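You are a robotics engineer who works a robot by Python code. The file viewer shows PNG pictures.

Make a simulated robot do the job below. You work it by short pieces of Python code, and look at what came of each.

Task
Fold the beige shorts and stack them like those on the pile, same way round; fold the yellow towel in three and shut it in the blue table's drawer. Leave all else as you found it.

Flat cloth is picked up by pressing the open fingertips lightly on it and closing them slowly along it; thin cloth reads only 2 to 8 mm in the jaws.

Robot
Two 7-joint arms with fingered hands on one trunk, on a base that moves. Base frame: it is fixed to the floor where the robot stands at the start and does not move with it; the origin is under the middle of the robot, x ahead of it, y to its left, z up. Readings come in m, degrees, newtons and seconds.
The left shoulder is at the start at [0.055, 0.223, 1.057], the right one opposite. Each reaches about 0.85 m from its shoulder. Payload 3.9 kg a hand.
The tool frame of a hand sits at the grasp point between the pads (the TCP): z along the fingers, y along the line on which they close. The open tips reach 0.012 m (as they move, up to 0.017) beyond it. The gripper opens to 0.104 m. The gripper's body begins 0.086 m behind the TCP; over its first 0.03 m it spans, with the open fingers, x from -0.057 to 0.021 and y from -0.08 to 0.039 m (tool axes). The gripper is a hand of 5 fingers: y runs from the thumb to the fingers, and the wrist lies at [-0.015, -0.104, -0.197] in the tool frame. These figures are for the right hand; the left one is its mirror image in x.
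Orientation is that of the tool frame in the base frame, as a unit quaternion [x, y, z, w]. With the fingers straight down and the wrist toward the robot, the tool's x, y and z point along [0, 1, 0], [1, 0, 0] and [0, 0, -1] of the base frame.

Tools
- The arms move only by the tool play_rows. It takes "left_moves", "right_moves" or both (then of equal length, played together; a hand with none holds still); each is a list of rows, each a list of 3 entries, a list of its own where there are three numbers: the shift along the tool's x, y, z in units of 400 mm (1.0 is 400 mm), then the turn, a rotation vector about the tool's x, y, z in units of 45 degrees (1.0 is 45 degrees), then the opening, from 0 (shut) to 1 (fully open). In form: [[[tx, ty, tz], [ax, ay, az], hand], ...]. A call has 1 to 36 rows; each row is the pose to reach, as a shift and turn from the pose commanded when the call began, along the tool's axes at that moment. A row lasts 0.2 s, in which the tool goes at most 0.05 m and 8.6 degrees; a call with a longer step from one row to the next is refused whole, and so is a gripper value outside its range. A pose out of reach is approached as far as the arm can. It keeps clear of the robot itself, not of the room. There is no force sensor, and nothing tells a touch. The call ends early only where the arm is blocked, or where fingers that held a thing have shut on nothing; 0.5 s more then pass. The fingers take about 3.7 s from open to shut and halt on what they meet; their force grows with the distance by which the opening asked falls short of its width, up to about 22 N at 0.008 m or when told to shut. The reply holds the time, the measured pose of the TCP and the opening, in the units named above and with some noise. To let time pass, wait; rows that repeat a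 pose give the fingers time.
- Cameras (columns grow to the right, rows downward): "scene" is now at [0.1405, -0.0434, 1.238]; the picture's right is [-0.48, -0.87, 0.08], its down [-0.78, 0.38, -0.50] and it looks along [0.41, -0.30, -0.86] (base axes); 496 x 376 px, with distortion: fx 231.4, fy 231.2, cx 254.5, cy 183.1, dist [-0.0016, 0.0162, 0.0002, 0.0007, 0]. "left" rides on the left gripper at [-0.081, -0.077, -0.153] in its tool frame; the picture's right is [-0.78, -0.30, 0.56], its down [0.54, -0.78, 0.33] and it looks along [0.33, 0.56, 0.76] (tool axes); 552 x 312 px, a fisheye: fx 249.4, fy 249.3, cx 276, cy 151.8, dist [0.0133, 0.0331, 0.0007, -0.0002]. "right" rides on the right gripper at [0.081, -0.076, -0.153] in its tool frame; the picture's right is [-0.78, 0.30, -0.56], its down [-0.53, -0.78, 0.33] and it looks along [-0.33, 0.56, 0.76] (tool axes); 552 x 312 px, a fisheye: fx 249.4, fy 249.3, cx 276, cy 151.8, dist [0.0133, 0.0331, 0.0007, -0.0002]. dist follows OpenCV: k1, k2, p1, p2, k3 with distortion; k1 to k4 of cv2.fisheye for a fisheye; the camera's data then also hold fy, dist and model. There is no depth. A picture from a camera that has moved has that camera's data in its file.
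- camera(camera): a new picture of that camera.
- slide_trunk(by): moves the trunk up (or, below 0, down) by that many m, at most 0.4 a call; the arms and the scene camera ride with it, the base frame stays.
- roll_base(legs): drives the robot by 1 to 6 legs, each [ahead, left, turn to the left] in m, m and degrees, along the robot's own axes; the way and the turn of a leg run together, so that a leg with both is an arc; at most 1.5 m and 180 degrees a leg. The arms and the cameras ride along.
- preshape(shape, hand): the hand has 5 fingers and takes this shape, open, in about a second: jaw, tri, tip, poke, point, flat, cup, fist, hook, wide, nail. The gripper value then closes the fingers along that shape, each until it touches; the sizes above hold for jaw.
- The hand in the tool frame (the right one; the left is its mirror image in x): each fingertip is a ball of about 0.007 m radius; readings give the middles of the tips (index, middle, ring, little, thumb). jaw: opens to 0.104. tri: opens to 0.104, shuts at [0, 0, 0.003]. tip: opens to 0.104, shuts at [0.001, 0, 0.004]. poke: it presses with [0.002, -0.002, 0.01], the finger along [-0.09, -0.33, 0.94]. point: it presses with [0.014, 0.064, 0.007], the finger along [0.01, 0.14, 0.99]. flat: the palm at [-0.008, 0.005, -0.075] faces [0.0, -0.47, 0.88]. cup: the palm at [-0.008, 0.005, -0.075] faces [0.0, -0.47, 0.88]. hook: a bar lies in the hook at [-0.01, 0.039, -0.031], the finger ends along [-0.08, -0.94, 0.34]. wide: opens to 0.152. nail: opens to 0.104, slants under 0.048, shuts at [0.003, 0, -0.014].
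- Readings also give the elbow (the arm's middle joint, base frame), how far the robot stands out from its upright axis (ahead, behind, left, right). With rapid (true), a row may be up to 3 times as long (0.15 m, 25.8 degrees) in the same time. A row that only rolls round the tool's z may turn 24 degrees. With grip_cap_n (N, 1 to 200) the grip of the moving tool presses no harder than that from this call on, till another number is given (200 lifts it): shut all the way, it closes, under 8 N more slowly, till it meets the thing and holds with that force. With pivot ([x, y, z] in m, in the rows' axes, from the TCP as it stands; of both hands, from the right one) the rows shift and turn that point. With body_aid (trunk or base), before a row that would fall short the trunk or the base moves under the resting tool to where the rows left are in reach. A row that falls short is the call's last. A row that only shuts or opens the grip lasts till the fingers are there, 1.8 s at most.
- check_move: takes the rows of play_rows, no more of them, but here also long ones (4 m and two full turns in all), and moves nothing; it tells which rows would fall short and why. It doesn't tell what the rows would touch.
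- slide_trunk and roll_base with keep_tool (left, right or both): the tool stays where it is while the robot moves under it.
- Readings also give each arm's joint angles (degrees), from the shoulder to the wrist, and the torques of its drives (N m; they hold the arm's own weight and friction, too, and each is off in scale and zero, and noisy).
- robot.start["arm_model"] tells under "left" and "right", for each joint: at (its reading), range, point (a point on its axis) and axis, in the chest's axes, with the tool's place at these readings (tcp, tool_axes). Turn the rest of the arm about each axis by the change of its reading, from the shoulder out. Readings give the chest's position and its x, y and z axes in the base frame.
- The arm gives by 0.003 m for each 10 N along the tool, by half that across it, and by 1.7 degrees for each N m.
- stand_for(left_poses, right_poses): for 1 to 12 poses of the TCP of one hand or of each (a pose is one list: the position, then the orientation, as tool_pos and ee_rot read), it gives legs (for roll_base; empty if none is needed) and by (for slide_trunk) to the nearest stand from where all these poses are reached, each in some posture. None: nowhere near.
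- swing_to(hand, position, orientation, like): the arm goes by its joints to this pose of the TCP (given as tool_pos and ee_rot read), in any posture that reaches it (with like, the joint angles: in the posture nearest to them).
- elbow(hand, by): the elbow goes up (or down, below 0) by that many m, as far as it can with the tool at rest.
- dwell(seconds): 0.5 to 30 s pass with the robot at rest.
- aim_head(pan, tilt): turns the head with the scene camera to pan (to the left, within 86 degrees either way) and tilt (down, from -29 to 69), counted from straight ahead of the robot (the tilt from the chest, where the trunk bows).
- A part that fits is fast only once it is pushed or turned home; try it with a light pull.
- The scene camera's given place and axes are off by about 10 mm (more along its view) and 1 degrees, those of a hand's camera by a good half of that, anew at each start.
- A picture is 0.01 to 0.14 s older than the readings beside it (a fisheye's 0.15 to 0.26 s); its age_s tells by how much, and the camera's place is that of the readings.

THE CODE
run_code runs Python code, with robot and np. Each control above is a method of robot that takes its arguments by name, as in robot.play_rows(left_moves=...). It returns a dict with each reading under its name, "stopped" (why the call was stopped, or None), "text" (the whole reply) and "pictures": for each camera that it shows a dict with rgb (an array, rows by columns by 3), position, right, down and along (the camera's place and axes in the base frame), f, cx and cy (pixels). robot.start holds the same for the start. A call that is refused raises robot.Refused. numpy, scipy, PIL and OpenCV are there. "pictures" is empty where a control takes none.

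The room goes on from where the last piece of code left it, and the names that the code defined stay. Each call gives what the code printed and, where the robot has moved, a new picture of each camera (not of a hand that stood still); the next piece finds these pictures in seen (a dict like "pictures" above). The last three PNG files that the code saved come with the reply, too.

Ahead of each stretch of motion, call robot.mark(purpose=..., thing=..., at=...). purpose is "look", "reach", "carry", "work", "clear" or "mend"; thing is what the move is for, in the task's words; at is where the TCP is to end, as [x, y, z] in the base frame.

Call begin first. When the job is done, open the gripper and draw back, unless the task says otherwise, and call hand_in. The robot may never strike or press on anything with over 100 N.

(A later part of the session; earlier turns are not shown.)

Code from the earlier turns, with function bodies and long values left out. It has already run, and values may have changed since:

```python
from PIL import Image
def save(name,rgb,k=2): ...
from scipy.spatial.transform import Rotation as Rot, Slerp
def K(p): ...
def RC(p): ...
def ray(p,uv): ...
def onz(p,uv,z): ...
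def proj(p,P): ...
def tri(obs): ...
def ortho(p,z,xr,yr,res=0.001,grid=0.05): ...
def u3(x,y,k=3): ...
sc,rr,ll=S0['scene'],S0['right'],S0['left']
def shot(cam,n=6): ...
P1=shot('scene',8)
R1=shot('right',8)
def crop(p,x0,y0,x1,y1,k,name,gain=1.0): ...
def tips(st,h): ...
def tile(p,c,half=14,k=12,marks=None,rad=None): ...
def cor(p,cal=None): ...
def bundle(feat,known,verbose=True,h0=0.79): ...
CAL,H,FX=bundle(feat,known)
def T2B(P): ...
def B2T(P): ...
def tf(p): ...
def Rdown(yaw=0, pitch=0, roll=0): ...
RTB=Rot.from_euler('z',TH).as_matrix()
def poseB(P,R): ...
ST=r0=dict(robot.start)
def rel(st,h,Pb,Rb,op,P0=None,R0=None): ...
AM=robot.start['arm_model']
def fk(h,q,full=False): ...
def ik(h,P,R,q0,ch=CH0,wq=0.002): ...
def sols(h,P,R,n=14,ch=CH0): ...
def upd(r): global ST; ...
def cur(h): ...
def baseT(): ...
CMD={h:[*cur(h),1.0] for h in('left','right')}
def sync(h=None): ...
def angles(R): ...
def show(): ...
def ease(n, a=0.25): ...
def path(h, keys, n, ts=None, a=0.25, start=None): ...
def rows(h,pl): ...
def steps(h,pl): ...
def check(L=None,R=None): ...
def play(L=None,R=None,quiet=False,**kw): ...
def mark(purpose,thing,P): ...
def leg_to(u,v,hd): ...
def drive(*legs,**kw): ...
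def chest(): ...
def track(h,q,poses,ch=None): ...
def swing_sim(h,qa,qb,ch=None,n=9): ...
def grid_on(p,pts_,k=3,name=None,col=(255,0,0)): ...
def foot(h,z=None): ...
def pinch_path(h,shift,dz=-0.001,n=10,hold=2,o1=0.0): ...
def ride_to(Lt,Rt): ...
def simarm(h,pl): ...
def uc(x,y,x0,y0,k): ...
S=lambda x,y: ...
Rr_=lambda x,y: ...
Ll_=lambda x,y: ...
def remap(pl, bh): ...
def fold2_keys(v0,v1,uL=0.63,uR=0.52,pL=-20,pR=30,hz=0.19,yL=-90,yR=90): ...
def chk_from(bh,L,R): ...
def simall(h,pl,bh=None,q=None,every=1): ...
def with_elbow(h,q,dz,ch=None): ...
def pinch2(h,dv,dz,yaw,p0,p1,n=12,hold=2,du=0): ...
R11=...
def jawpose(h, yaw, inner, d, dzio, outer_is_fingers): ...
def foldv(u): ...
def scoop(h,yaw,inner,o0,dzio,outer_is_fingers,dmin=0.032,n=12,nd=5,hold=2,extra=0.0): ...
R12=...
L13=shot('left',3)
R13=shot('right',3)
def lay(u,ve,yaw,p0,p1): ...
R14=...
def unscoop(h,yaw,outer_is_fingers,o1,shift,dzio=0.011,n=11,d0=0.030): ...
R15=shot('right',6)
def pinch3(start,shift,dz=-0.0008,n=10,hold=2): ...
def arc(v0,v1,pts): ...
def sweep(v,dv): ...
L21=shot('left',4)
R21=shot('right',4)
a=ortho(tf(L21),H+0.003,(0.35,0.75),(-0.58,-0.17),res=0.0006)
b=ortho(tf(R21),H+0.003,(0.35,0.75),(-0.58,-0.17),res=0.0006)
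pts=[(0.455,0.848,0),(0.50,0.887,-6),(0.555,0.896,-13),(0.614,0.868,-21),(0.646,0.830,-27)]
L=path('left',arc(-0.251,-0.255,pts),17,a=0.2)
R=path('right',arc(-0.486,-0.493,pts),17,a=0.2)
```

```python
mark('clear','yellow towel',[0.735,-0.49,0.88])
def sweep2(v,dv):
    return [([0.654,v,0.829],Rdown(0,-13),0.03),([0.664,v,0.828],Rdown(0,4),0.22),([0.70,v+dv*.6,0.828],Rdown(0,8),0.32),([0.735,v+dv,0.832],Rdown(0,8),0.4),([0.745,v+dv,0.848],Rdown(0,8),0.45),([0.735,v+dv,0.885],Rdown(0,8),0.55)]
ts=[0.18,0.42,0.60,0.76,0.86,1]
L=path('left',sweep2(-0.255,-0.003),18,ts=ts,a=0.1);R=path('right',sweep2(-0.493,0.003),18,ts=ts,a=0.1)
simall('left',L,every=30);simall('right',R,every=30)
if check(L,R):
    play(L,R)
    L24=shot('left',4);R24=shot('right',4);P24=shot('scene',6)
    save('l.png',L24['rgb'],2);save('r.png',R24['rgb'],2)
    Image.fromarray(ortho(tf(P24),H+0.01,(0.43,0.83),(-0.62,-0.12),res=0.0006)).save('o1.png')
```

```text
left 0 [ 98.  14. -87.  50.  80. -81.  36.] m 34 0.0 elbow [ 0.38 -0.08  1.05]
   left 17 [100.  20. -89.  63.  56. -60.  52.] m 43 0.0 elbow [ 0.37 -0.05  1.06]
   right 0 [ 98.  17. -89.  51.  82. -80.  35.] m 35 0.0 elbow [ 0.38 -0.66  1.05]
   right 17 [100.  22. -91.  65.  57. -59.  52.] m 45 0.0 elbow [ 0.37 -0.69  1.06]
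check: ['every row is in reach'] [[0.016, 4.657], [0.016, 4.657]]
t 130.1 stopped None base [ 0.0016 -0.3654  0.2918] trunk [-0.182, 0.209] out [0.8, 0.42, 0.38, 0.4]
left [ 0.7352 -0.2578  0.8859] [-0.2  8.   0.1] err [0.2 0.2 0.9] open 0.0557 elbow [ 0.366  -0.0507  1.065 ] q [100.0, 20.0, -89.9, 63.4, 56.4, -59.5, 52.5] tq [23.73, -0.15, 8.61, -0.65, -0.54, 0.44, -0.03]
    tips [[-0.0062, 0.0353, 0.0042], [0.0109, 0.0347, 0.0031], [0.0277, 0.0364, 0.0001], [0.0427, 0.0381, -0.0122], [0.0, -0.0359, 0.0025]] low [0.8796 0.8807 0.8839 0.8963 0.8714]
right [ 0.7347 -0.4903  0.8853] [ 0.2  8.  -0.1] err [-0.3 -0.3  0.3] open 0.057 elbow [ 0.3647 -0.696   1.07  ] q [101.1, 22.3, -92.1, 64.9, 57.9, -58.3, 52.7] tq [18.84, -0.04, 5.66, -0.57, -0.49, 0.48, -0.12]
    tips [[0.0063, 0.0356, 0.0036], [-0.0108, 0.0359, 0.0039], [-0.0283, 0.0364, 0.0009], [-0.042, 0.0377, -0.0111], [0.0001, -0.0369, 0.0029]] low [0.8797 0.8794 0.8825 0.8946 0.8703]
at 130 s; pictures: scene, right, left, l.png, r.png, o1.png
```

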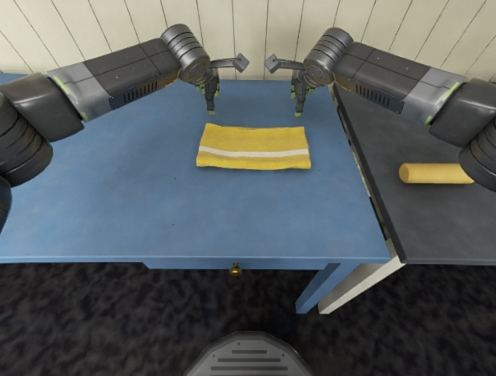

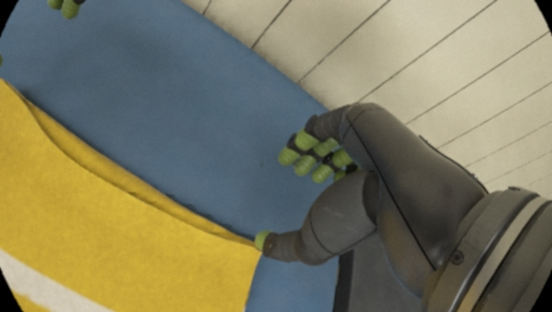

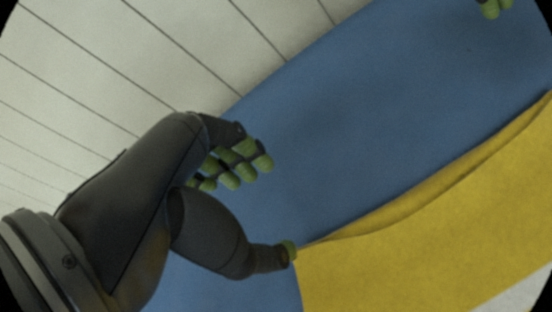

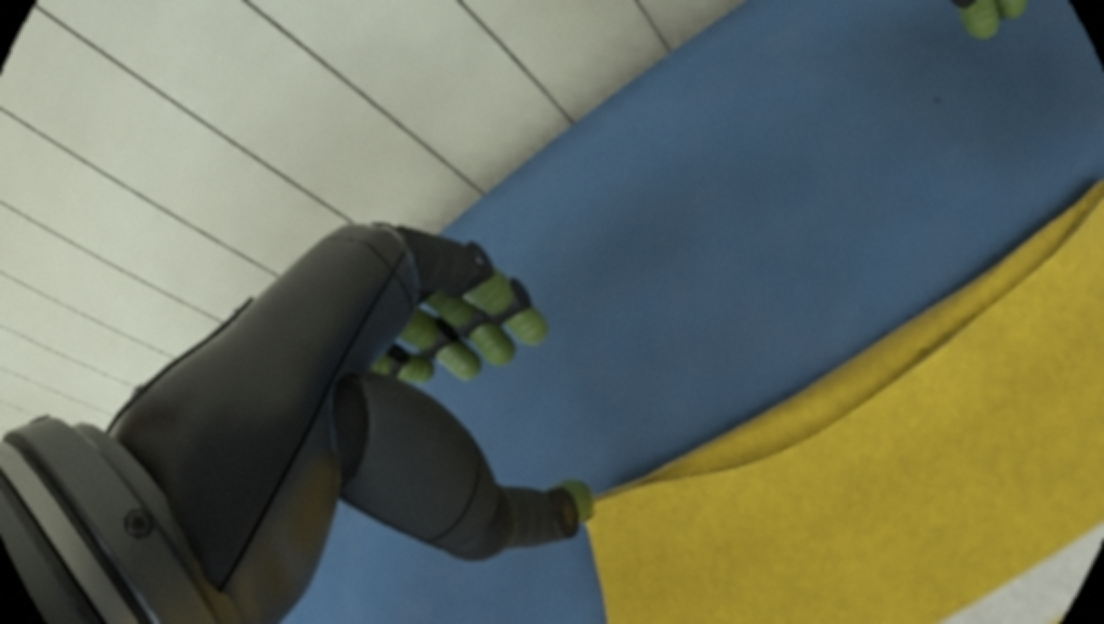

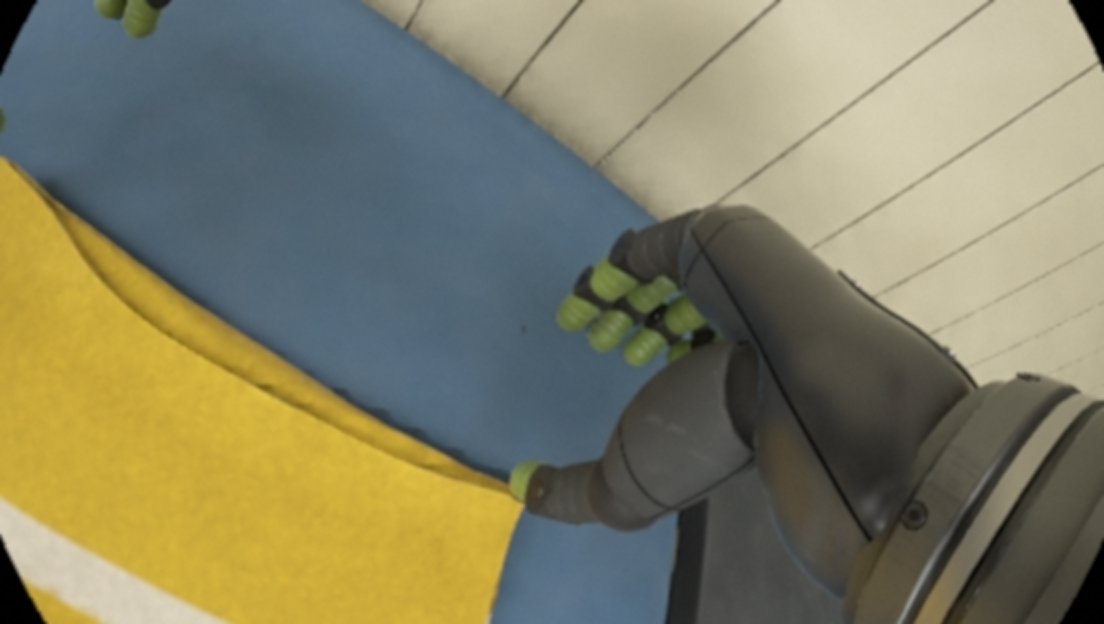

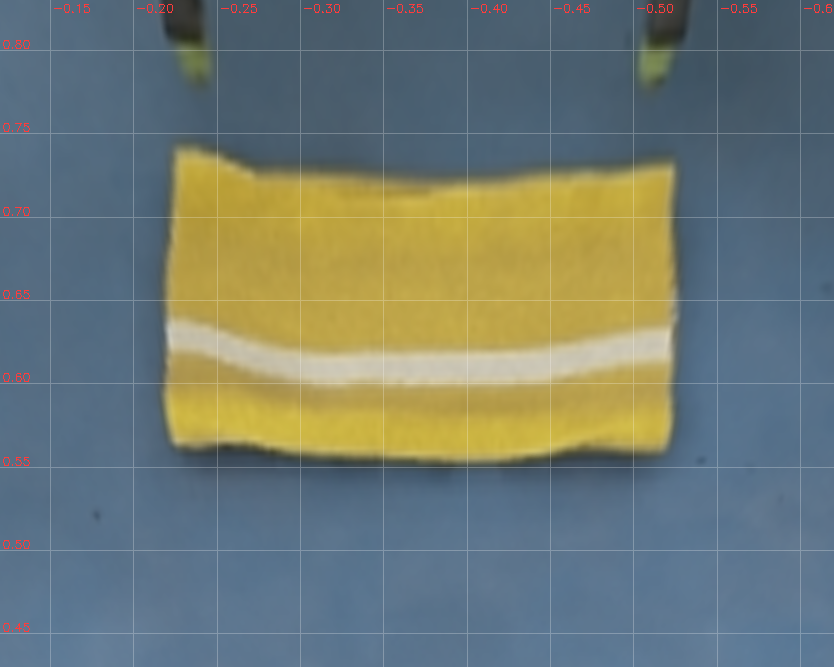

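```python
P24=shot('scene',12)
ims=[tile(R1,(137,128),24,12),tile(P24,(235,268),24,12),tile(sc,(258,174),24,12)]
Image.fromarray(np.hstack(ims)).save('t.png')
crop(P24,120,240,420,330,5,'a.png',1.3)
```

```text
at 130 s; pictures: t.png, a.png
```

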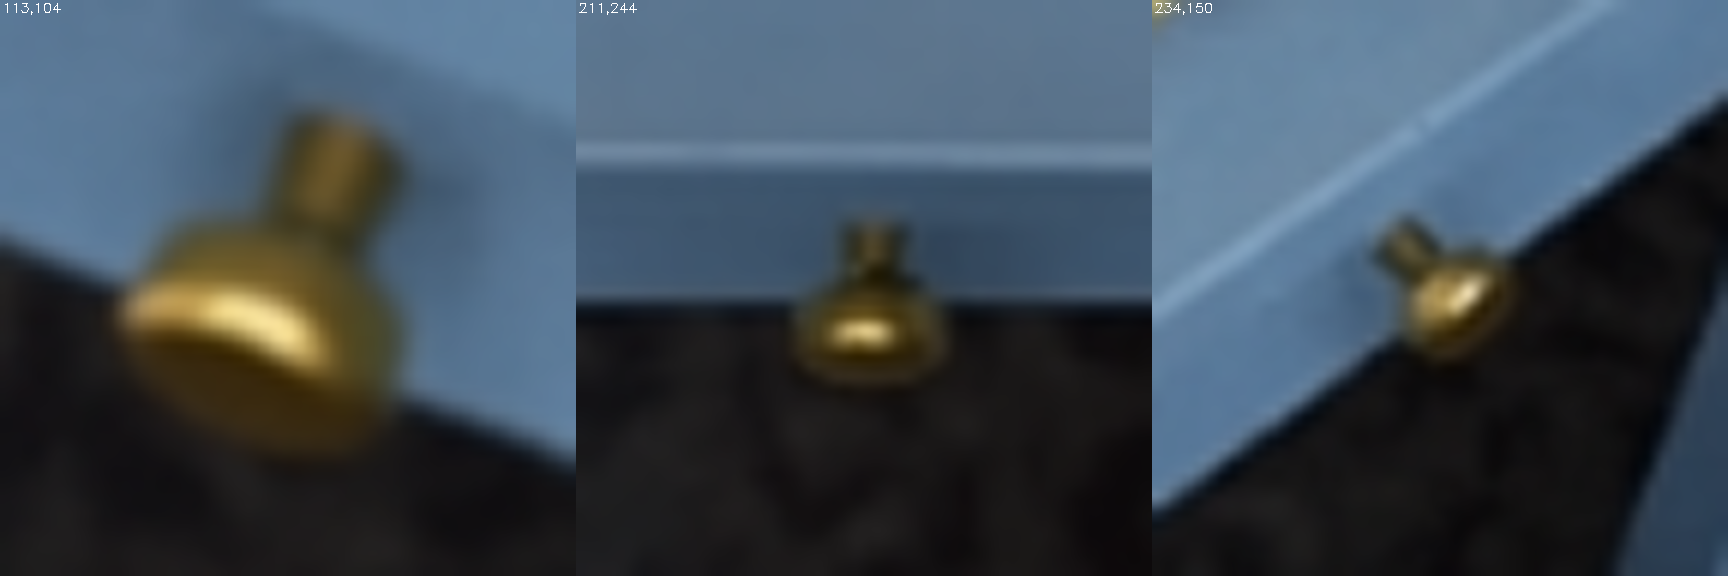

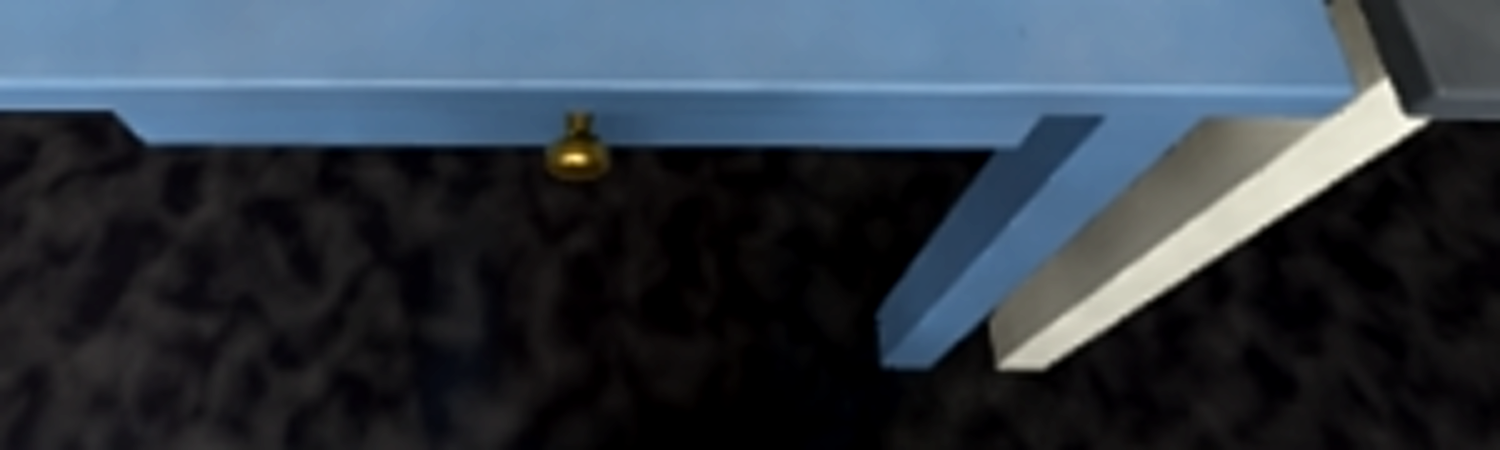

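```python
tR1,tP,tS=tf(R1),tf(P24),tf(sc)
A=lambda x,y:uc(x,y,113,104,12);B_=lambda x,y:uc(x-576,y,211,244,12);C_=lambda x,y:uc(x-1152,y,234,150,12)
Kh=tri([(tR1,A(256,358)),(tP,B_(870,340)),(tS,C_(1463,310))]);print('head',Kh)
print('root',tri([(tR1,A(350,140)),(tP,B_(874,238)),(tS,C_(1395,240))]))
print('dia',152/12/231.4*np.dot(Kh[0]-tP['position'],tP['along']), 290/12/249.4*np.linalg.norm(Kh[0]-tR1['position']))
D=lambda x,y:uc(x,y,120,240,5)
print('drawer BL',tri([(tP,D(146,144)),(tS,u3(566,676)),(tf(P1),u3(1108,953))]))
print('drawer BR',tri([(tP,D(1018,149)),(tR1,u3(822,546))]))
print('top lower edge',[ (tP['position']+ray(tP,D(60,110))[0]*(0.324-tP['position'][0])/ray(tP,D(60,110))[0][0])])
print('leg foot',onz(tP,[D(882,367),D(932,368),D(878,318)],0.0))
```

```text
head (array([ 0.3237, -0.3327,  0.7146]), [0.00026687484878420135, 0.0007018801507522546, 0.0004497122151109062])
root (array([ 0.3453, -0.3325,  0.717 ]), [0.002100438865472599, 0.0022653907131626894, 0.0006637247646432945])
dia 0.028970873290056365 0.029280786229945743
drawer BL (array([ 0.3457, -0.1142,  0.6664]), [0.00041452830158559076, 0.00032703073314004126, 0.00041273612550982505])
drawer BR (array([ 0.3472, -0.5513,  0.6662]), [0.00023042760756834143, 0.0002304276075683212])
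top lower edge [array([ 0.324 , -0.1234,  0.7792])]
leg foot [[ 0.3519 -0.5899  0.    ]
 [ 0.3514 -0.638   0.    ]
 [ 0.3943 -0.5907  0.    ]]
at 130 s; pictures: none, as the robot has not moved
```

```python
def Rknob(h,phi,rho):
    # tool z along +u; phi=0: fingers on top; phi>0: fingers turned to the hand's outer side; rho: wrist raised toward the index side
    sg=1 if h=='right' else -1
    R=Rdown(0,90)
    return Rot.from_euler('x',sg*phi,degrees=True).as_matrix()@R@Rot.from_euler('y',-sg*rho,degrees=True).as_matrix()
print(Rknob('right',90,30),Rknob('left',90,30))
KN=np.array([0.329,-0.333,0.715])
def evalp(h,R,bh):
    P0,R0,_=remap([CMD[h]],baseT())[0]
    b=baseT(); M=Rot.from_euler('z',np.radians(bh[2]-b[2])).as_matrix()
    st_=(np.r_[bh[:2],0]+M@(CMD[h][0]-np.r_[b[:2],0]),M@CMD[h][1],0.5)
    pl=path(h,[(np.array([0.24,-0.333,0.80]),Slerp([0,1],Rot.from_matrix([st_[1],R]))(0.7).as_matrix(),0.5),(KN-[0.05,0,0],R,0.5),(KN,R,0.5)],9,start=st_)+[(KN-[d,0,0],R,0) for d in (0.07,0.14,0.21,0.28)]
    q=np.array(ST[h+'_joint angles'],float); rg=np.array(AM[h]['range'])
    tr=track(h,q,[(T2B(P),RTB@Rr) for P,Rr,o in remap(pl,np.array(bh,float))],chest())
    m=min(np.min(np.minimum(q-rg[:,0],rg[:,1]-q)) for q,e,a,el in tr); e=max(x[1] for x in tr)
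    return round(m),round(e,3),np.round(tr[8][0]),np.round(tr[-1][0]),round(tr[8][3][2],2),round(tr[-1][3][2],2),pl
for h in('left','right'):
  for bv in ((-0.37,-0.48) if h=='left' else (-0.26,-0.12)):
    for phi,rho in ((90,35),(90,50),(60,35),(0,0),(-45,-30)):
        o=evalp(h,Rknob(h,phi,rho),[-0.33,bv,0]); print(h,bv,phi,rho,o[:6])
```

```text
[[ 0.5    0.     0.866]
 [ 0.    -1.     0.   ]
 [ 0.866  0.    -0.5  ]] [[-0.5    0.     0.866]
 [ 0.     1.    -0.   ]
 [-0.866  0.    -0.5  ]]
left -0.37 90 35 (1, np.float64(0.0), array([ 64.,  -4., -78.,  56.,  -8., -96., 170.]), array([  13.,   -1.,  -64.,  107.,  -65., -114.,  146.]), np.float64(0.87), np.float64(0.73))
left -0.37 90 50 (1, np.float64(0.018), array([ 73.,  -5., -85.,  51.,  16., -97., 163.]), array([   9.,  -10.,  -53.,  109.,  -64., -114.,  128.]), np.float64(0.92), np.float64(0.74))
left -0.37 60 35 (1, np.float64(0.0), array([ 61., -20., -77.,  24., -32., -94., 158.]), array([  12.,   -6.,  -64.,   90.,  -87., -114.,  131.]), np.float64(0.87), np.float64(0.74))
left -0.37 0 0 (1, np.float64(0.0), array([  56.,   -8., -118.,   18.,  -60.,  -89.,  156.]), array([  40.,   17., -112.,   84.,  -94., -114.,  111.]), np.float64(0.83), np.float64(0.78))
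left -0.37 -45 -30 (27, np.float64(0.0), array([  74.,   24., -116.,   63.,  -95.,  -50.,  140.]), array([  59.,   44., -120.,  114.,  -90.,  -63.,   93.]), np.float64(0.92), np.float64(0.89))
left -0.48 90 35 (1, np.float64(0.0), array([ 63.,  15., -79.,  73.,  -5., -95., 170.]), array([  13.,   19.,  -61.,  122.,  -55., -114.,  149.]), np.float64(0.87), np.float64(0.74))
left -0.48 90 50 (1, np.float64(0.02), array([ 72.,  14., -83.,  70.,  15., -97., 162.]), array([   8.,    8.,  -47.,  125.,  -53., -114.,  127.]), np.float64(0.91), np.float64(0.73))
left -0.48 60 35 (1, np.float64(0.0), array([  63.,    5.,  -89.,   56.,  -19., -102.,  158.]), array([  12.,   13.,  -63.,  107.,  -79., -114.,  131.]), np.float64(0.87), np.float64(0.74))
left -0.48 0 0 (1, np.float64(0.0), array([  57.,   12., -107.,   38.,  -72.,  -91.,  155.]), array([  39.,   34., -110.,   91.,  -97., -114.,  120.]), np.float64(0.84), np.float64(0.81))
left -0.48 -45 -30 (17, np.float64(0.0), array([  71.,   36., -108.,   62., -114.,  -51.,  155.]), array([  52.,   64., -112.,  113., -110.,  -58.,  114.]), np.float64(0.92), np.float64(0.93))
right -0.26 90 35 (1, np.float64(0.0), array([ 64.,   2., -78.,  62.,  -7., -97., 170.]), array([  13.,    4.,  -63.,  112.,  -62., -114.,  146.]), np.float64(0.87), np.float64(0.73))
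right -0.26 90 50 (1, np.float64(0.029), array([ 74.,   1., -86.,  58.,  17., -97., 164.]), array([   9.,   -4.,  -52.,  114.,  -62., -114.,  127.]), np.float64(0.92), np.float64(0.73))
right -0.26 60 35 (1, np.float64(0.0), array([ 60., -11., -79.,  38., -30., -98., 155.]), array([  12.,   -0.,  -64.,   96.,  -85., -114.,  130.]), np.float64(0.86), np.float64(0.73))
right -0.26 0 0 (1, np.float64(0.0), array([  57.,   -1., -115.,   27.,  -62.,  -91.,  155.]), array([  40.,   22., -111.,   87.,  -95., -114.,  114.]), np.float64(0.83), np.float64(0.79))
right -0.26 -45 -30 (27, np.float64(0.0), array([  74.,   28., -115.,   63., -100.,  -50.,  145.]), array([  58.,   50., -119.,  114.,  -95.,  -61.,   99.]), np.float64(0.92), np.float64(0.91))
right -0.12 90 35 (1, np.float64(0.0), array([ 63.,  24., -78.,  79.,  -4., -92., 170.]), array([  15.,   33.,  -62.,  128.,  -44., -114.,  157.]), np.float64(0.88), np.float64(0.78))
right -0.12 90 50 (1, np.float64(0.01), array([ 73.,  23., -85.,  76.,  17., -93., 161.]), array([   9.,   21.,  -44.,  131.,  -41., -114.,  131.]), np.float64(0.92), np.float64(0.75))
right -0.12 60 35 (1, np.float64(0.0), array([  65.,   15.,  -92.,   64.,  -16., -101.,  160.]), array([  12.,   25.,  -62.,  114.,  -72., -114.,  135.]), np.float64(0.88), np.float64(0.75))
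right -0.12 0 0 (1, np.float64(0.0), array([  56.,   19., -103.,   40.,  -76.,  -89.,  160.]), array([  38.,   43., -109.,   92.,  -97., -114.,  128.]), np.float64(0.84), np.float64(0.83))
right -0.12 -45 -30 (7, np.float64(0.0), array([  69.,   40., -106.,   56., -123.,  -56.,  165.]), array([  51.,   71., -109.,  108., -119.,  -61.,  127.]), np.float64(0.92), np.float64(0.96))
at 130 s; pictures: none, as the robot has not moved
```

```python
for phi,rho in ((-45,0),(-45,-12),(-60,0),(-60,-12),(-75,0),(-75,-12),(-90,0),(-90,-12)):
    R=Rknob('left',phi,rho); o=evalp('left',R,[-0.33,-0.366,0]); pl=remap(o[6],np.array([-0.33,-0.366,0.]))
    t=robot.check_move(left_moves=rows('left',pl))['text'].split('\n')[0]
    print(phi,rho,o[:6],round(np.degrees(Rot.from_matrix(CMD['left'][1].T@R).magnitude())),t[:120])
```

```text
-45 0 (5, np.float64(0.0), array([  71.,    8., -132.,   51.,  -64.,  -81.,  113.]), array([  62.,   17., -141.,   99.,  -78., -110.,   74.]), np.float64(0.89), np.float64(0.86)) 92 every row is in reach
-45 -12 (14, np.float64(0.0), array([  73.,   16., -126.,   60.,  -75.,  -69.,  120.]), array([  61.,   29., -133.,  107.,  -84.,  -92.,   79.]), np.float64(0.91), np.float64(0.87)) 88 every row is in reach
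-60 0 (4, np.float64(0.0), array([  76.,   11., -136.,   60.,  -63.,  -74.,  100.]), array([  67.,   19., -143.,  106.,  -75., -103.,   61.]), np.float64(0.92), np.float64(0.88)) 98 every row is in reach
-60 -12 (12, np.float64(0.0), array([  79.,   19., -128.,   68.,  -71.,  -60.,  105.]), array([  66.,   31., -135.,  114.,  -76.,  -85.,   65.]), np.float64(0.94), np.float64(0.89)) 94 every row is in reach
-75 0 (2, np.float64(0.0), array([  82.,   13., -139.,   67.,  -60.,  -67.,   87.]), array([  71.,   20., -145.,  112.,  -68.,  -98.,   48.]), np.float64(0.95), np.float64(0.9)) 106 every row is in reach
-75 -12 (10, np.float64(0.0), array([  83.,   20., -129.,   74.,  -65.,  -50.,   89.]), array([  71.,   30., -137.,  120.,  -66.,  -81.,   49.]), np.float64(0.96), np.float64(0.91)) 101 every row is in reach
-90 0 (1, np.float64(0.0), array([  87.,   14., -141.,   73.,  -55.,  -59.,   72.]), array([  75.,   20., -146.,  117.,  -60.,  -93.,   34.]), np.float64(0.98), np.float64(0.92)) 115 every row is in reach
-90 -12 (8, np.float64(0.0), array([  88.,   21., -129.,   79.,  -53.,  -42.,   69.]), array([  76.,   28., -139.,  125.,  -52.,  -81.,   34.]), np.float64(0.98), np.float64(0.93)) 109 every row is in reach
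at 130 s; pictures: scene
```

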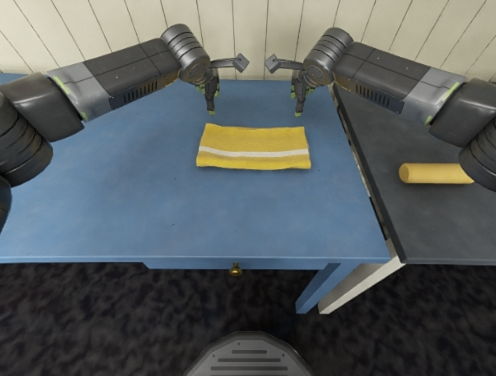

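```python
ims=[]
for p in (R11,R12,R13,R14,R15,L13):
    im=ortho(tf(p),0.0,(-1.2,0.4),(-1.0,1.0),res=0.004,grid=0.2); ims.append(np.clip(im.astype(float)*1.8,0,255).astype(np.uint8))
Image.fromarray(np.vstack([np.hstack(ims[:3]),np.hstack(ims[3:])])).save('f.png')
```

```text
at 130 s; pictures: f.png
```

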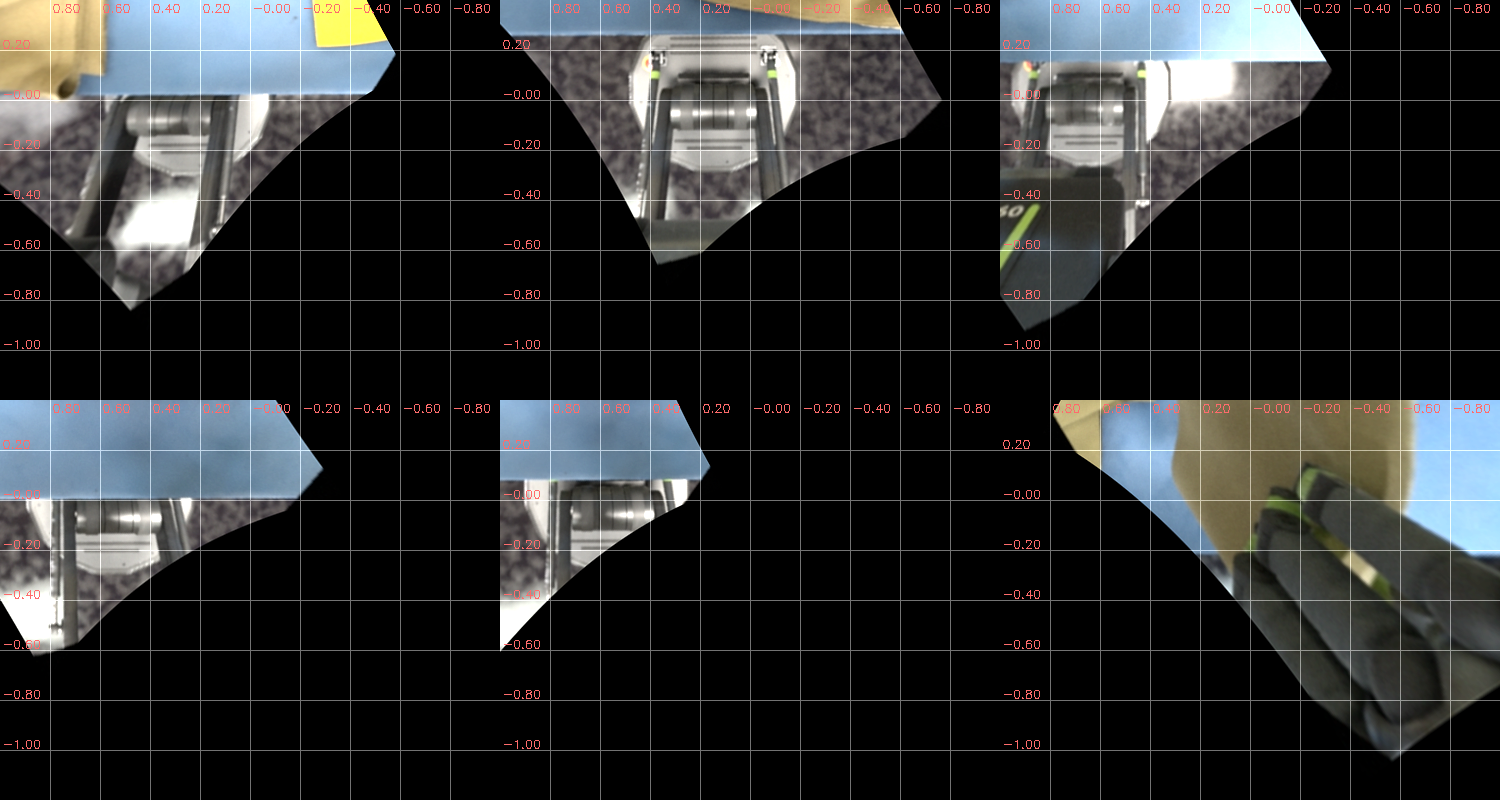

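```python
mark('reach',"blue table's drawer",KN)
t0=ST['time']; drive([-0.33,0,0]); print('took',ST['time']-t0)
RK=Rknob('left',-45,-12)
if ST['stopped'] is None:
    sl=Slerp([0,1],Rot.from_matrix([CMD['left'][1],RK]))
    L=path('left',[([0.30,-0.275,0.875],sl(0.33).as_matrix(),0.55),([0.245,-0.31,0.79],sl(0.72).as_matrix(),0.55),([0.255,-0.331,0.725],sl(0.97).as_matrix(),0.55),([0.283,-0.333,0.715],RK,0.55)],17,a=0.15)
    simall('left',L,every=4)
    if check(L):
        play(L)
        L25=shot('left',6);P25=shot('scene',4)
        grid_on(L25,np.array([[0.324,-0.333,0.715],[0.346,-0.333,0.715]]),name='l.png')
```

```text
t 132.9 stopped None base [-0.3276 -0.3688  0.3918] trunk [-0.182, 0.209] out [0.8, 0.42, 0.38, 0.4]
left [ 0.4106 -0.2579  0.8852] [0.  8.  0.1] err [0. 0. 0.] open 0.0557 elbow [ 0.0417 -0.0507  1.064 ] q [100.0, 20.1, -89.9, 63.6, 56.3, -59.5, 52.6] tq [23.2, -0.13, 8.7, -0.17, -0.61, 0.43, -0.01]
    tips [[-0.0062, 0.0353, 0.0042], [0.0109, 0.0347, 0.0031], [0.0277, 0.0364, 0.0001], [0.0427, 0.0381, -0.0122], [0.0, -0.0359, 0.0025]] low [0.8789 0.88   0.8832 0.8956 0.8707]
right [ 0.4111 -0.4903  0.885 ] [ 0.3  8.  -0.1] err [0. 0. 0.] open 0.057 elbow [ 0.0414 -0.6962  1.07  ] q [101.1, 22.3, -92.1, 64.9, 57.9, -58.3, 52.7] tq [18.31, 0.14, 5.37, -0.37, -0.53, 0.5, -0.06]
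    tips [[0.0063, 0.0356, 0.0036], [-0.0108, 0.0359, 0.0039], [-0.0283, 0.0364, 0.0009], [-0.042, 0.0377, -0.0111], [0.0001, -0.0369, 0.0029]] low [0.8794 0.8791 0.8822 0.8943 0.87  ]
took 2.8000000000000114
   left 0 [100.  22. -91.  68.  54. -60.  55.] m 45 0.0 elbow [ 0.04 -0.04  1.06]
   left 4 [ 96.  34. -95. 103.  23. -64.  73.] m 41 0.0 elbow [0.01 0.03 1.04]
   left 8 [  85.   38. -103.  115.  -17.  -67.   81.] m 29 0.0 elbow [-0.01  0.04  0.99]
   left 12 [  74.   32. -114.  100.  -59.  -67.   93.] m 33 0.0 elbow [-0.02  0.02  0.93]
   left 16 [  70.   22. -120.   73.  -78.  -69.  109.] m 27 0.0 elbow [-0.   -0.03  0.9 ]
check: ['every row is in reach'] [[0.024, 6.304]]
t 136.7 stopped None base [-0.3276 -0.3688  0.3918] trunk [-0.182, 0.209] out [0.8, 0.42, 0.42, 0.4]
left [ 0.2824 -0.3328  0.715 ] [-90.   45.1  78. ] err [-0.6  0.2  0. ] open 0.0557 elbow [-0.0094 -0.0317  0.898 ] q [69.4, 23.2, -119.1, 73.8, -79.4, -68.8, 109.3] tq [17.41, 0.94, 7.16, 1.39, -0.39, -1.0, 0.02]
    tips [[-0.0062, 0.0353, 0.0042], [0.0109, 0.0347, 0.0031], [0.0277, 0.0364, 0.0001], [0.0427, 0.0381, -0.0122], [0.0, -0.0359, 0.0025]] low [0.7281 0.7396 0.7529 0.7663 0.6822]
right [ 0.4106 -0.4902  0.8854] [ 0.3  8.  -0.1] err [-0.5  0.1  0.4] open 0.057 elbow [ 0.0414 -0.6962  1.069 ] q [101.1, 22.3, -92.1, 64.8, 58.0, -58.3, 52.6] tq [18.37, 0.98, 5.37, -0.25, -0.57, 0.53, -0.04]
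    tips [[0.0063, 0.0356, 0.0036], [-0.0108, 0.0359, 0.0039], [-0.0283, 0.0364, 0.0009], [-0.042, 0.0377, -0.0111], [0.0001, -0.0369, 0.0029]] low [0.8798 0.8795 0.8826 0.8947 0.8704]
at 137 s; pictures: scene, right, left, l.png
```

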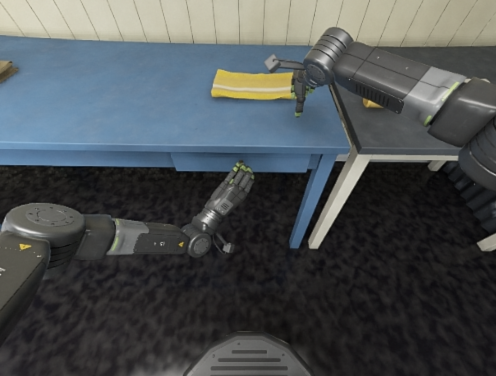

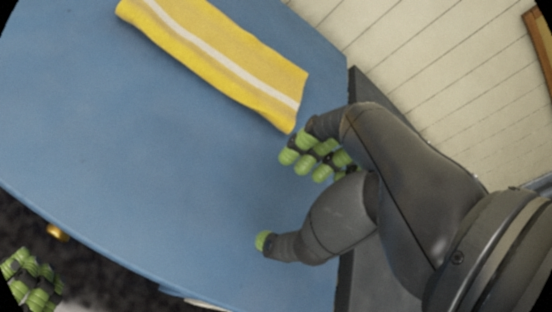

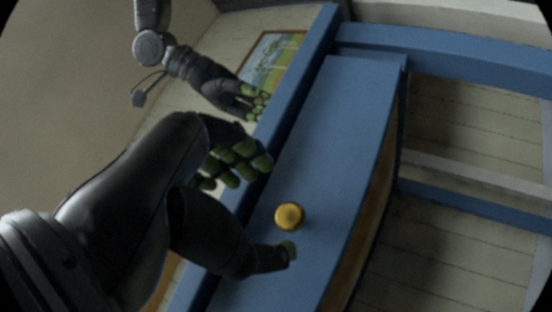

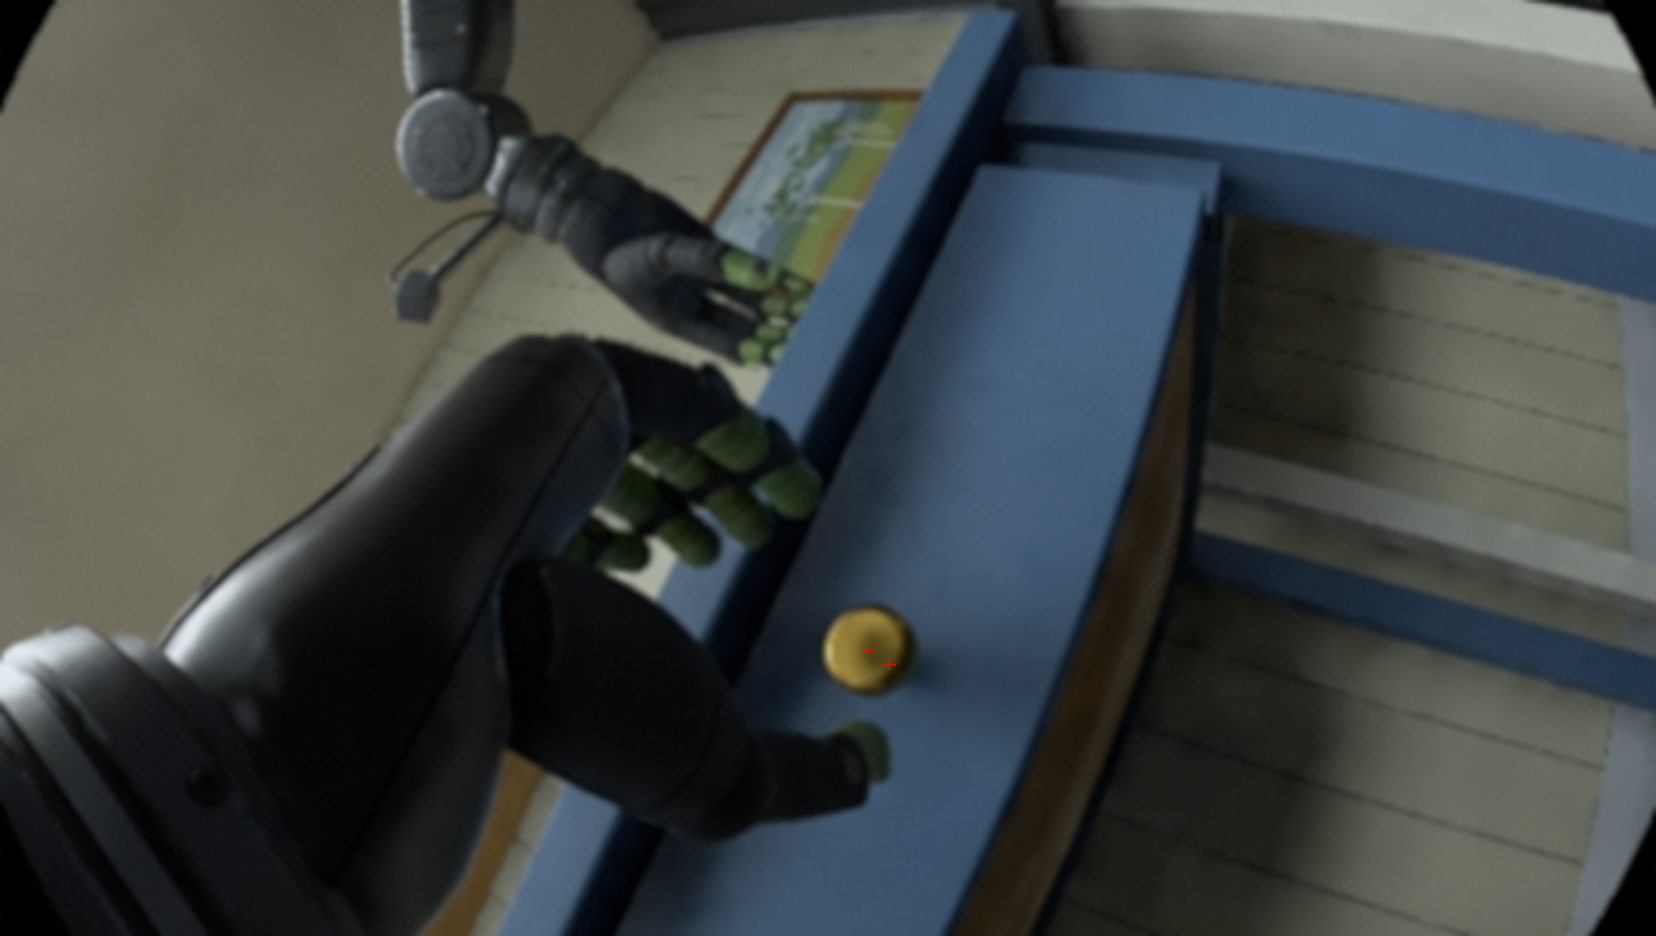

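```python
tL=tf(L25); print(tL['position'])
for z in (0.668,0.675): print(z,onz(tL,[u3(1170,570),u3(1120,720),u3(1035,930),u3(1195,280)],z))
crop(L25,300,40,460,312,5,'l.png',2.0)
L=path('left',[([0.306,-0.333,0.715],RK,0.38),([0.329,-0.333,0.715],RK,0.38)],7,ts=[0.55,1])
L=[(p,r,min(o,max(0.38,0.55-0.054*(i+1)))) for i,(p,r,o) in enumerate(L)]
if check(L):
    play(L)
    save('a.png',shot('left',4)['rgb'],3)
```

```text
[ 0.1157 -0.319   0.626 ]
0.668 [[ 0.797  -0.5312  0.668 ]
 [ 0.822  -0.3895  0.668 ]
 [ 0.8889 -0.1728  0.668 ]
 [ 0.416  -0.5583  0.668 ]]
0.675 [[ 0.9106 -0.5666  0.675 ]
 [ 0.9398 -0.4012  0.675 ]
 [ 1.0179 -0.1485  0.675 ]
 [ 0.466  -0.5982  0.675 ]]
check: ['every row is in reach'] [[0.009, 0.0]]
t 138.5 stopped None base [-0.3276 -0.3688  0.3918] trunk [-0.182, 0.209] out [0.8, 0.42, 0.39, 0.4]
left [ 0.3267 -0.3334  0.7147] [-90.1  45.1  78.1] err [-2.3 -0.4 -0.3] open 0.0398 elbow [-0.0017 -0.0561  0.896 ] q [69.9, 18.9, -118.0, 62.4, -80.9, -65.4, 117.3] tq [21.06, -0.18, 8.39, -0.48, -0.06, -1.29, 0.06]
    tips [[-0.0062, 0.027, 0.004], [0.0113, 0.0272, 0.0042], [0.0278, 0.0287, 0.0006], [0.0403, 0.0279, -0.0123], [0.0009, -0.027, 0.0016]] low [0.722  0.7342 0.7471 0.7571 0.689 ]
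right [ 0.4104 -0.4901  0.8855] [ 0.3  8.  -0.1] err [-0.7  0.3  0.5] open 0.057 elbow [ 0.0414 -0.6962  1.069 ] q [101.1, 22.3, -92.1, 64.8, 58.0, -58.3, 52.6] tq [18.5, 0.53, 5.24, -0.52, -0.54, 0.54, -0.09]
    tips [[0.0063, 0.0356, 0.0036], [-0.0108, 0.0359, 0.0039], [-0.0283, 0.0364, 0.0009], [-0.042, 0.0377, -0.0111], [0.0001, -0.0369, 0.0029]] low [0.8799 0.8796 0.8827 0.8948 0.8705]
at 138 s; pictures: scene, left, l.png, a.png
```

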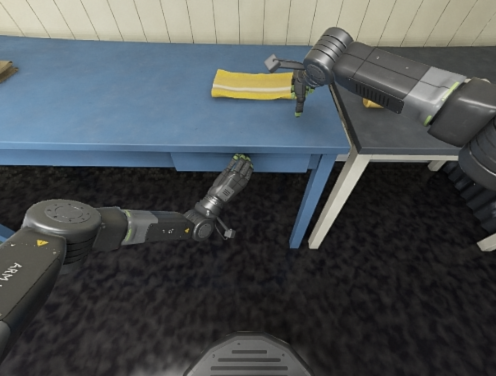

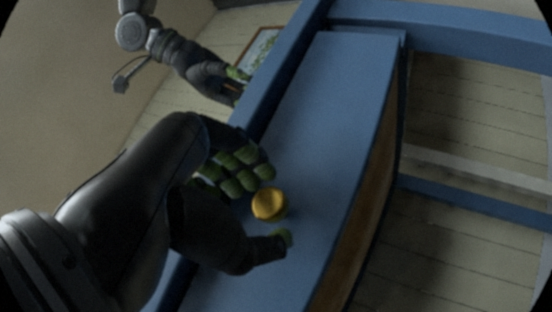

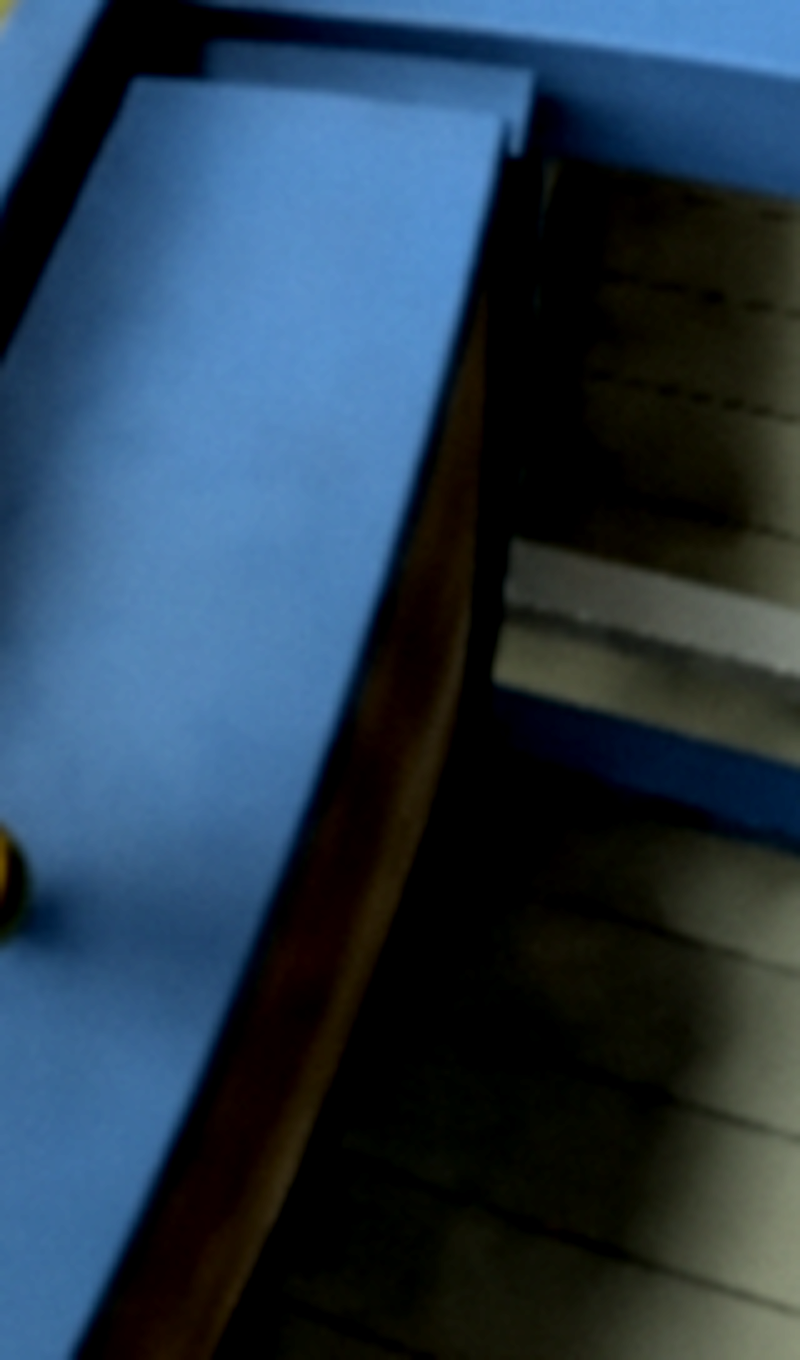

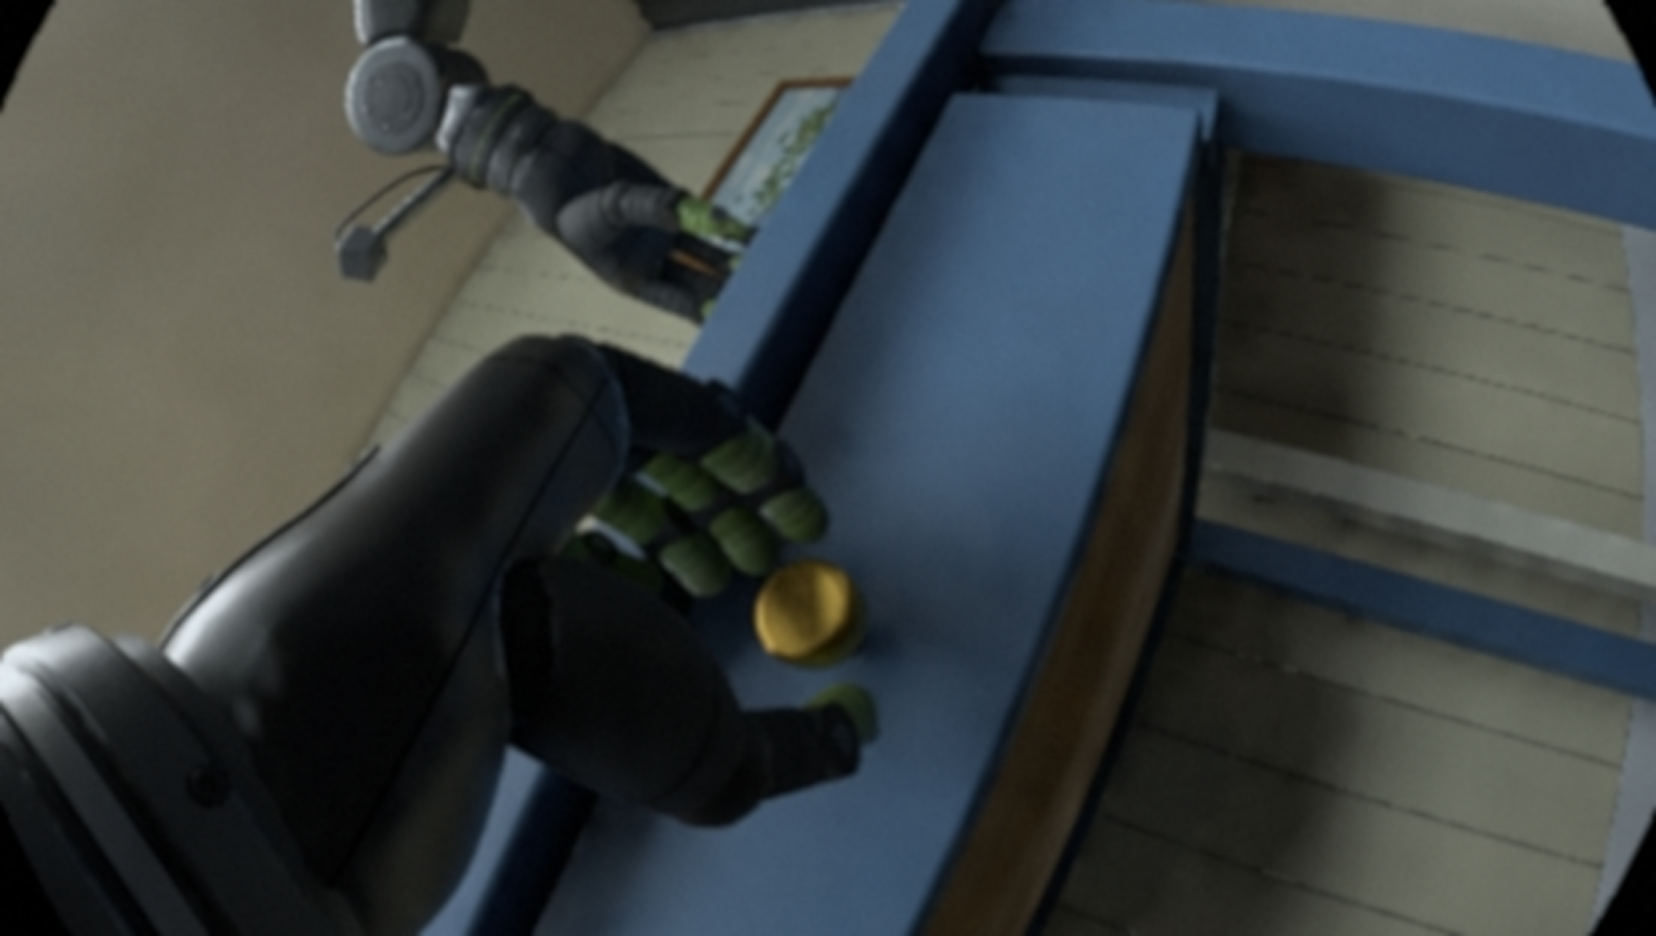

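```python
mark('work',"blue table's drawer",[0.05,-0.333,0.715])
P,R,o=CMD['left']
play([(P,R,0.0)])
print('opening',ST['left_opening'])
if ST['left_opening']>0.008:
    L=path('left',[(P-[0.20,0,0],R,0.0)],14,a=0.25)
    if check(L):
        play(L)
        P26=shot('scene',4);save('s.png',P26['rgb'],3);save('l.png',shot('left',3)['rgb'],2)
```

```text
t 140.8 stopped None base [-0.3275 -0.3687  0.3918] trunk [-0.182, 0.209] out [0.8, 0.42, 0.39, 0.4]
left [ 0.3298 -0.3308  0.7137] [-89.8  45.   78. ] err [ 0.8  2.2 -1.3] open 0.0178 elbow [-0.0017 -0.0561  0.897 ] q [69.9, 18.8, -118.0, 61.9, -80.7, -65.3, 117.4] tq [18.99, -2.8, 7.43, 1.35, -1.23, -1.33, 0.15]
    tips [[-0.0064, 0.0155, 0.0029], [0.0109, 0.0085, 0.0026], [0.0261, 0.0112, 0.0], [0.0426, 0.0127, -0.0121], [-0.0014, -0.0145, 0.001]] low [0.7128 0.7199 0.7327 0.7469 0.6953]
right [ 0.411  -0.4899  0.8853] [ 0.3  8.  -0.1] err [-0.1  0.4  0.3] open 0.057 elbow [ 0.0411 -0.6971  1.07  ] q [101.2, 22.3, -92.1, 65.0, 57.9, -58.4, 52.7] tq [18.44, 0.76, 5.51, -0.47, -0.56, 0.56, -0.07]
    tips [[0.0063, 0.0356, 0.0036], [-0.0108, 0.0359, 0.0039], [-0.0283, 0.0364, 0.0009], [-0.042, 0.0377, -0.0111], [0.0001, -0.0369, 0.0029]] low [0.8797 0.8794 0.8825 0.8946 0.8703]
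opening 0.0178
check: ['every row is in reach'] [[0.017, 0.0]]
t 144.1 stopped None base [-0.3276 -0.3687  0.3918] trunk [-0.182, 0.209] out [0.8, 0.42, 0.46, 0.4]
left [ 0.1302 -0.331   0.7136] [-89.6  44.8  78.1] err [ 1.2  2.  -1.4] open 0.0117 elbow [-0.0487  0.0113  0.877 ] q [62.1, 31.4, -123.3, 99.4, -83.0, -80.3, 87.7] tq [13.49, -0.97, 6.72, 4.35, -2.24, -0.57, 0.14]
    tips [[-0.0069, 0.0165, 0.0035], [0.0113, 0.0034, 0.0017], [0.0268, 0.0058, 0.0], [0.042, 0.0094, -0.0123], [-0.0005, -0.0143, 0.0016]] low [0.7129 0.7166 0.7293 0.7442 0.6959]
right [ 0.4109 -0.4898  0.8851] [ 0.3  8.  -0.1] err [-0.2  0.6  0.1] open 0.057 elbow [ 0.0414 -0.6962  1.069 ] q [101.1, 22.2, -92.1, 64.7, 58.0, -58.2, 52.6] tq [18.34, 0.17, 5.34, -0.15, -0.6, 0.5, -0.02]
    tips [[0.0063, 0.0356, 0.0036], [-0.0108, 0.0359, 0.0039], [-0.0283, 0.0364, 0.0009], [-0.042, 0.0377, -0.0111], [0.0001, -0.0369, 0.0029]] low [0.8795 0.8792 0.8823 0.8944 0.8701]
at 144 s; pictures: scene, left, s.png, l.png
```

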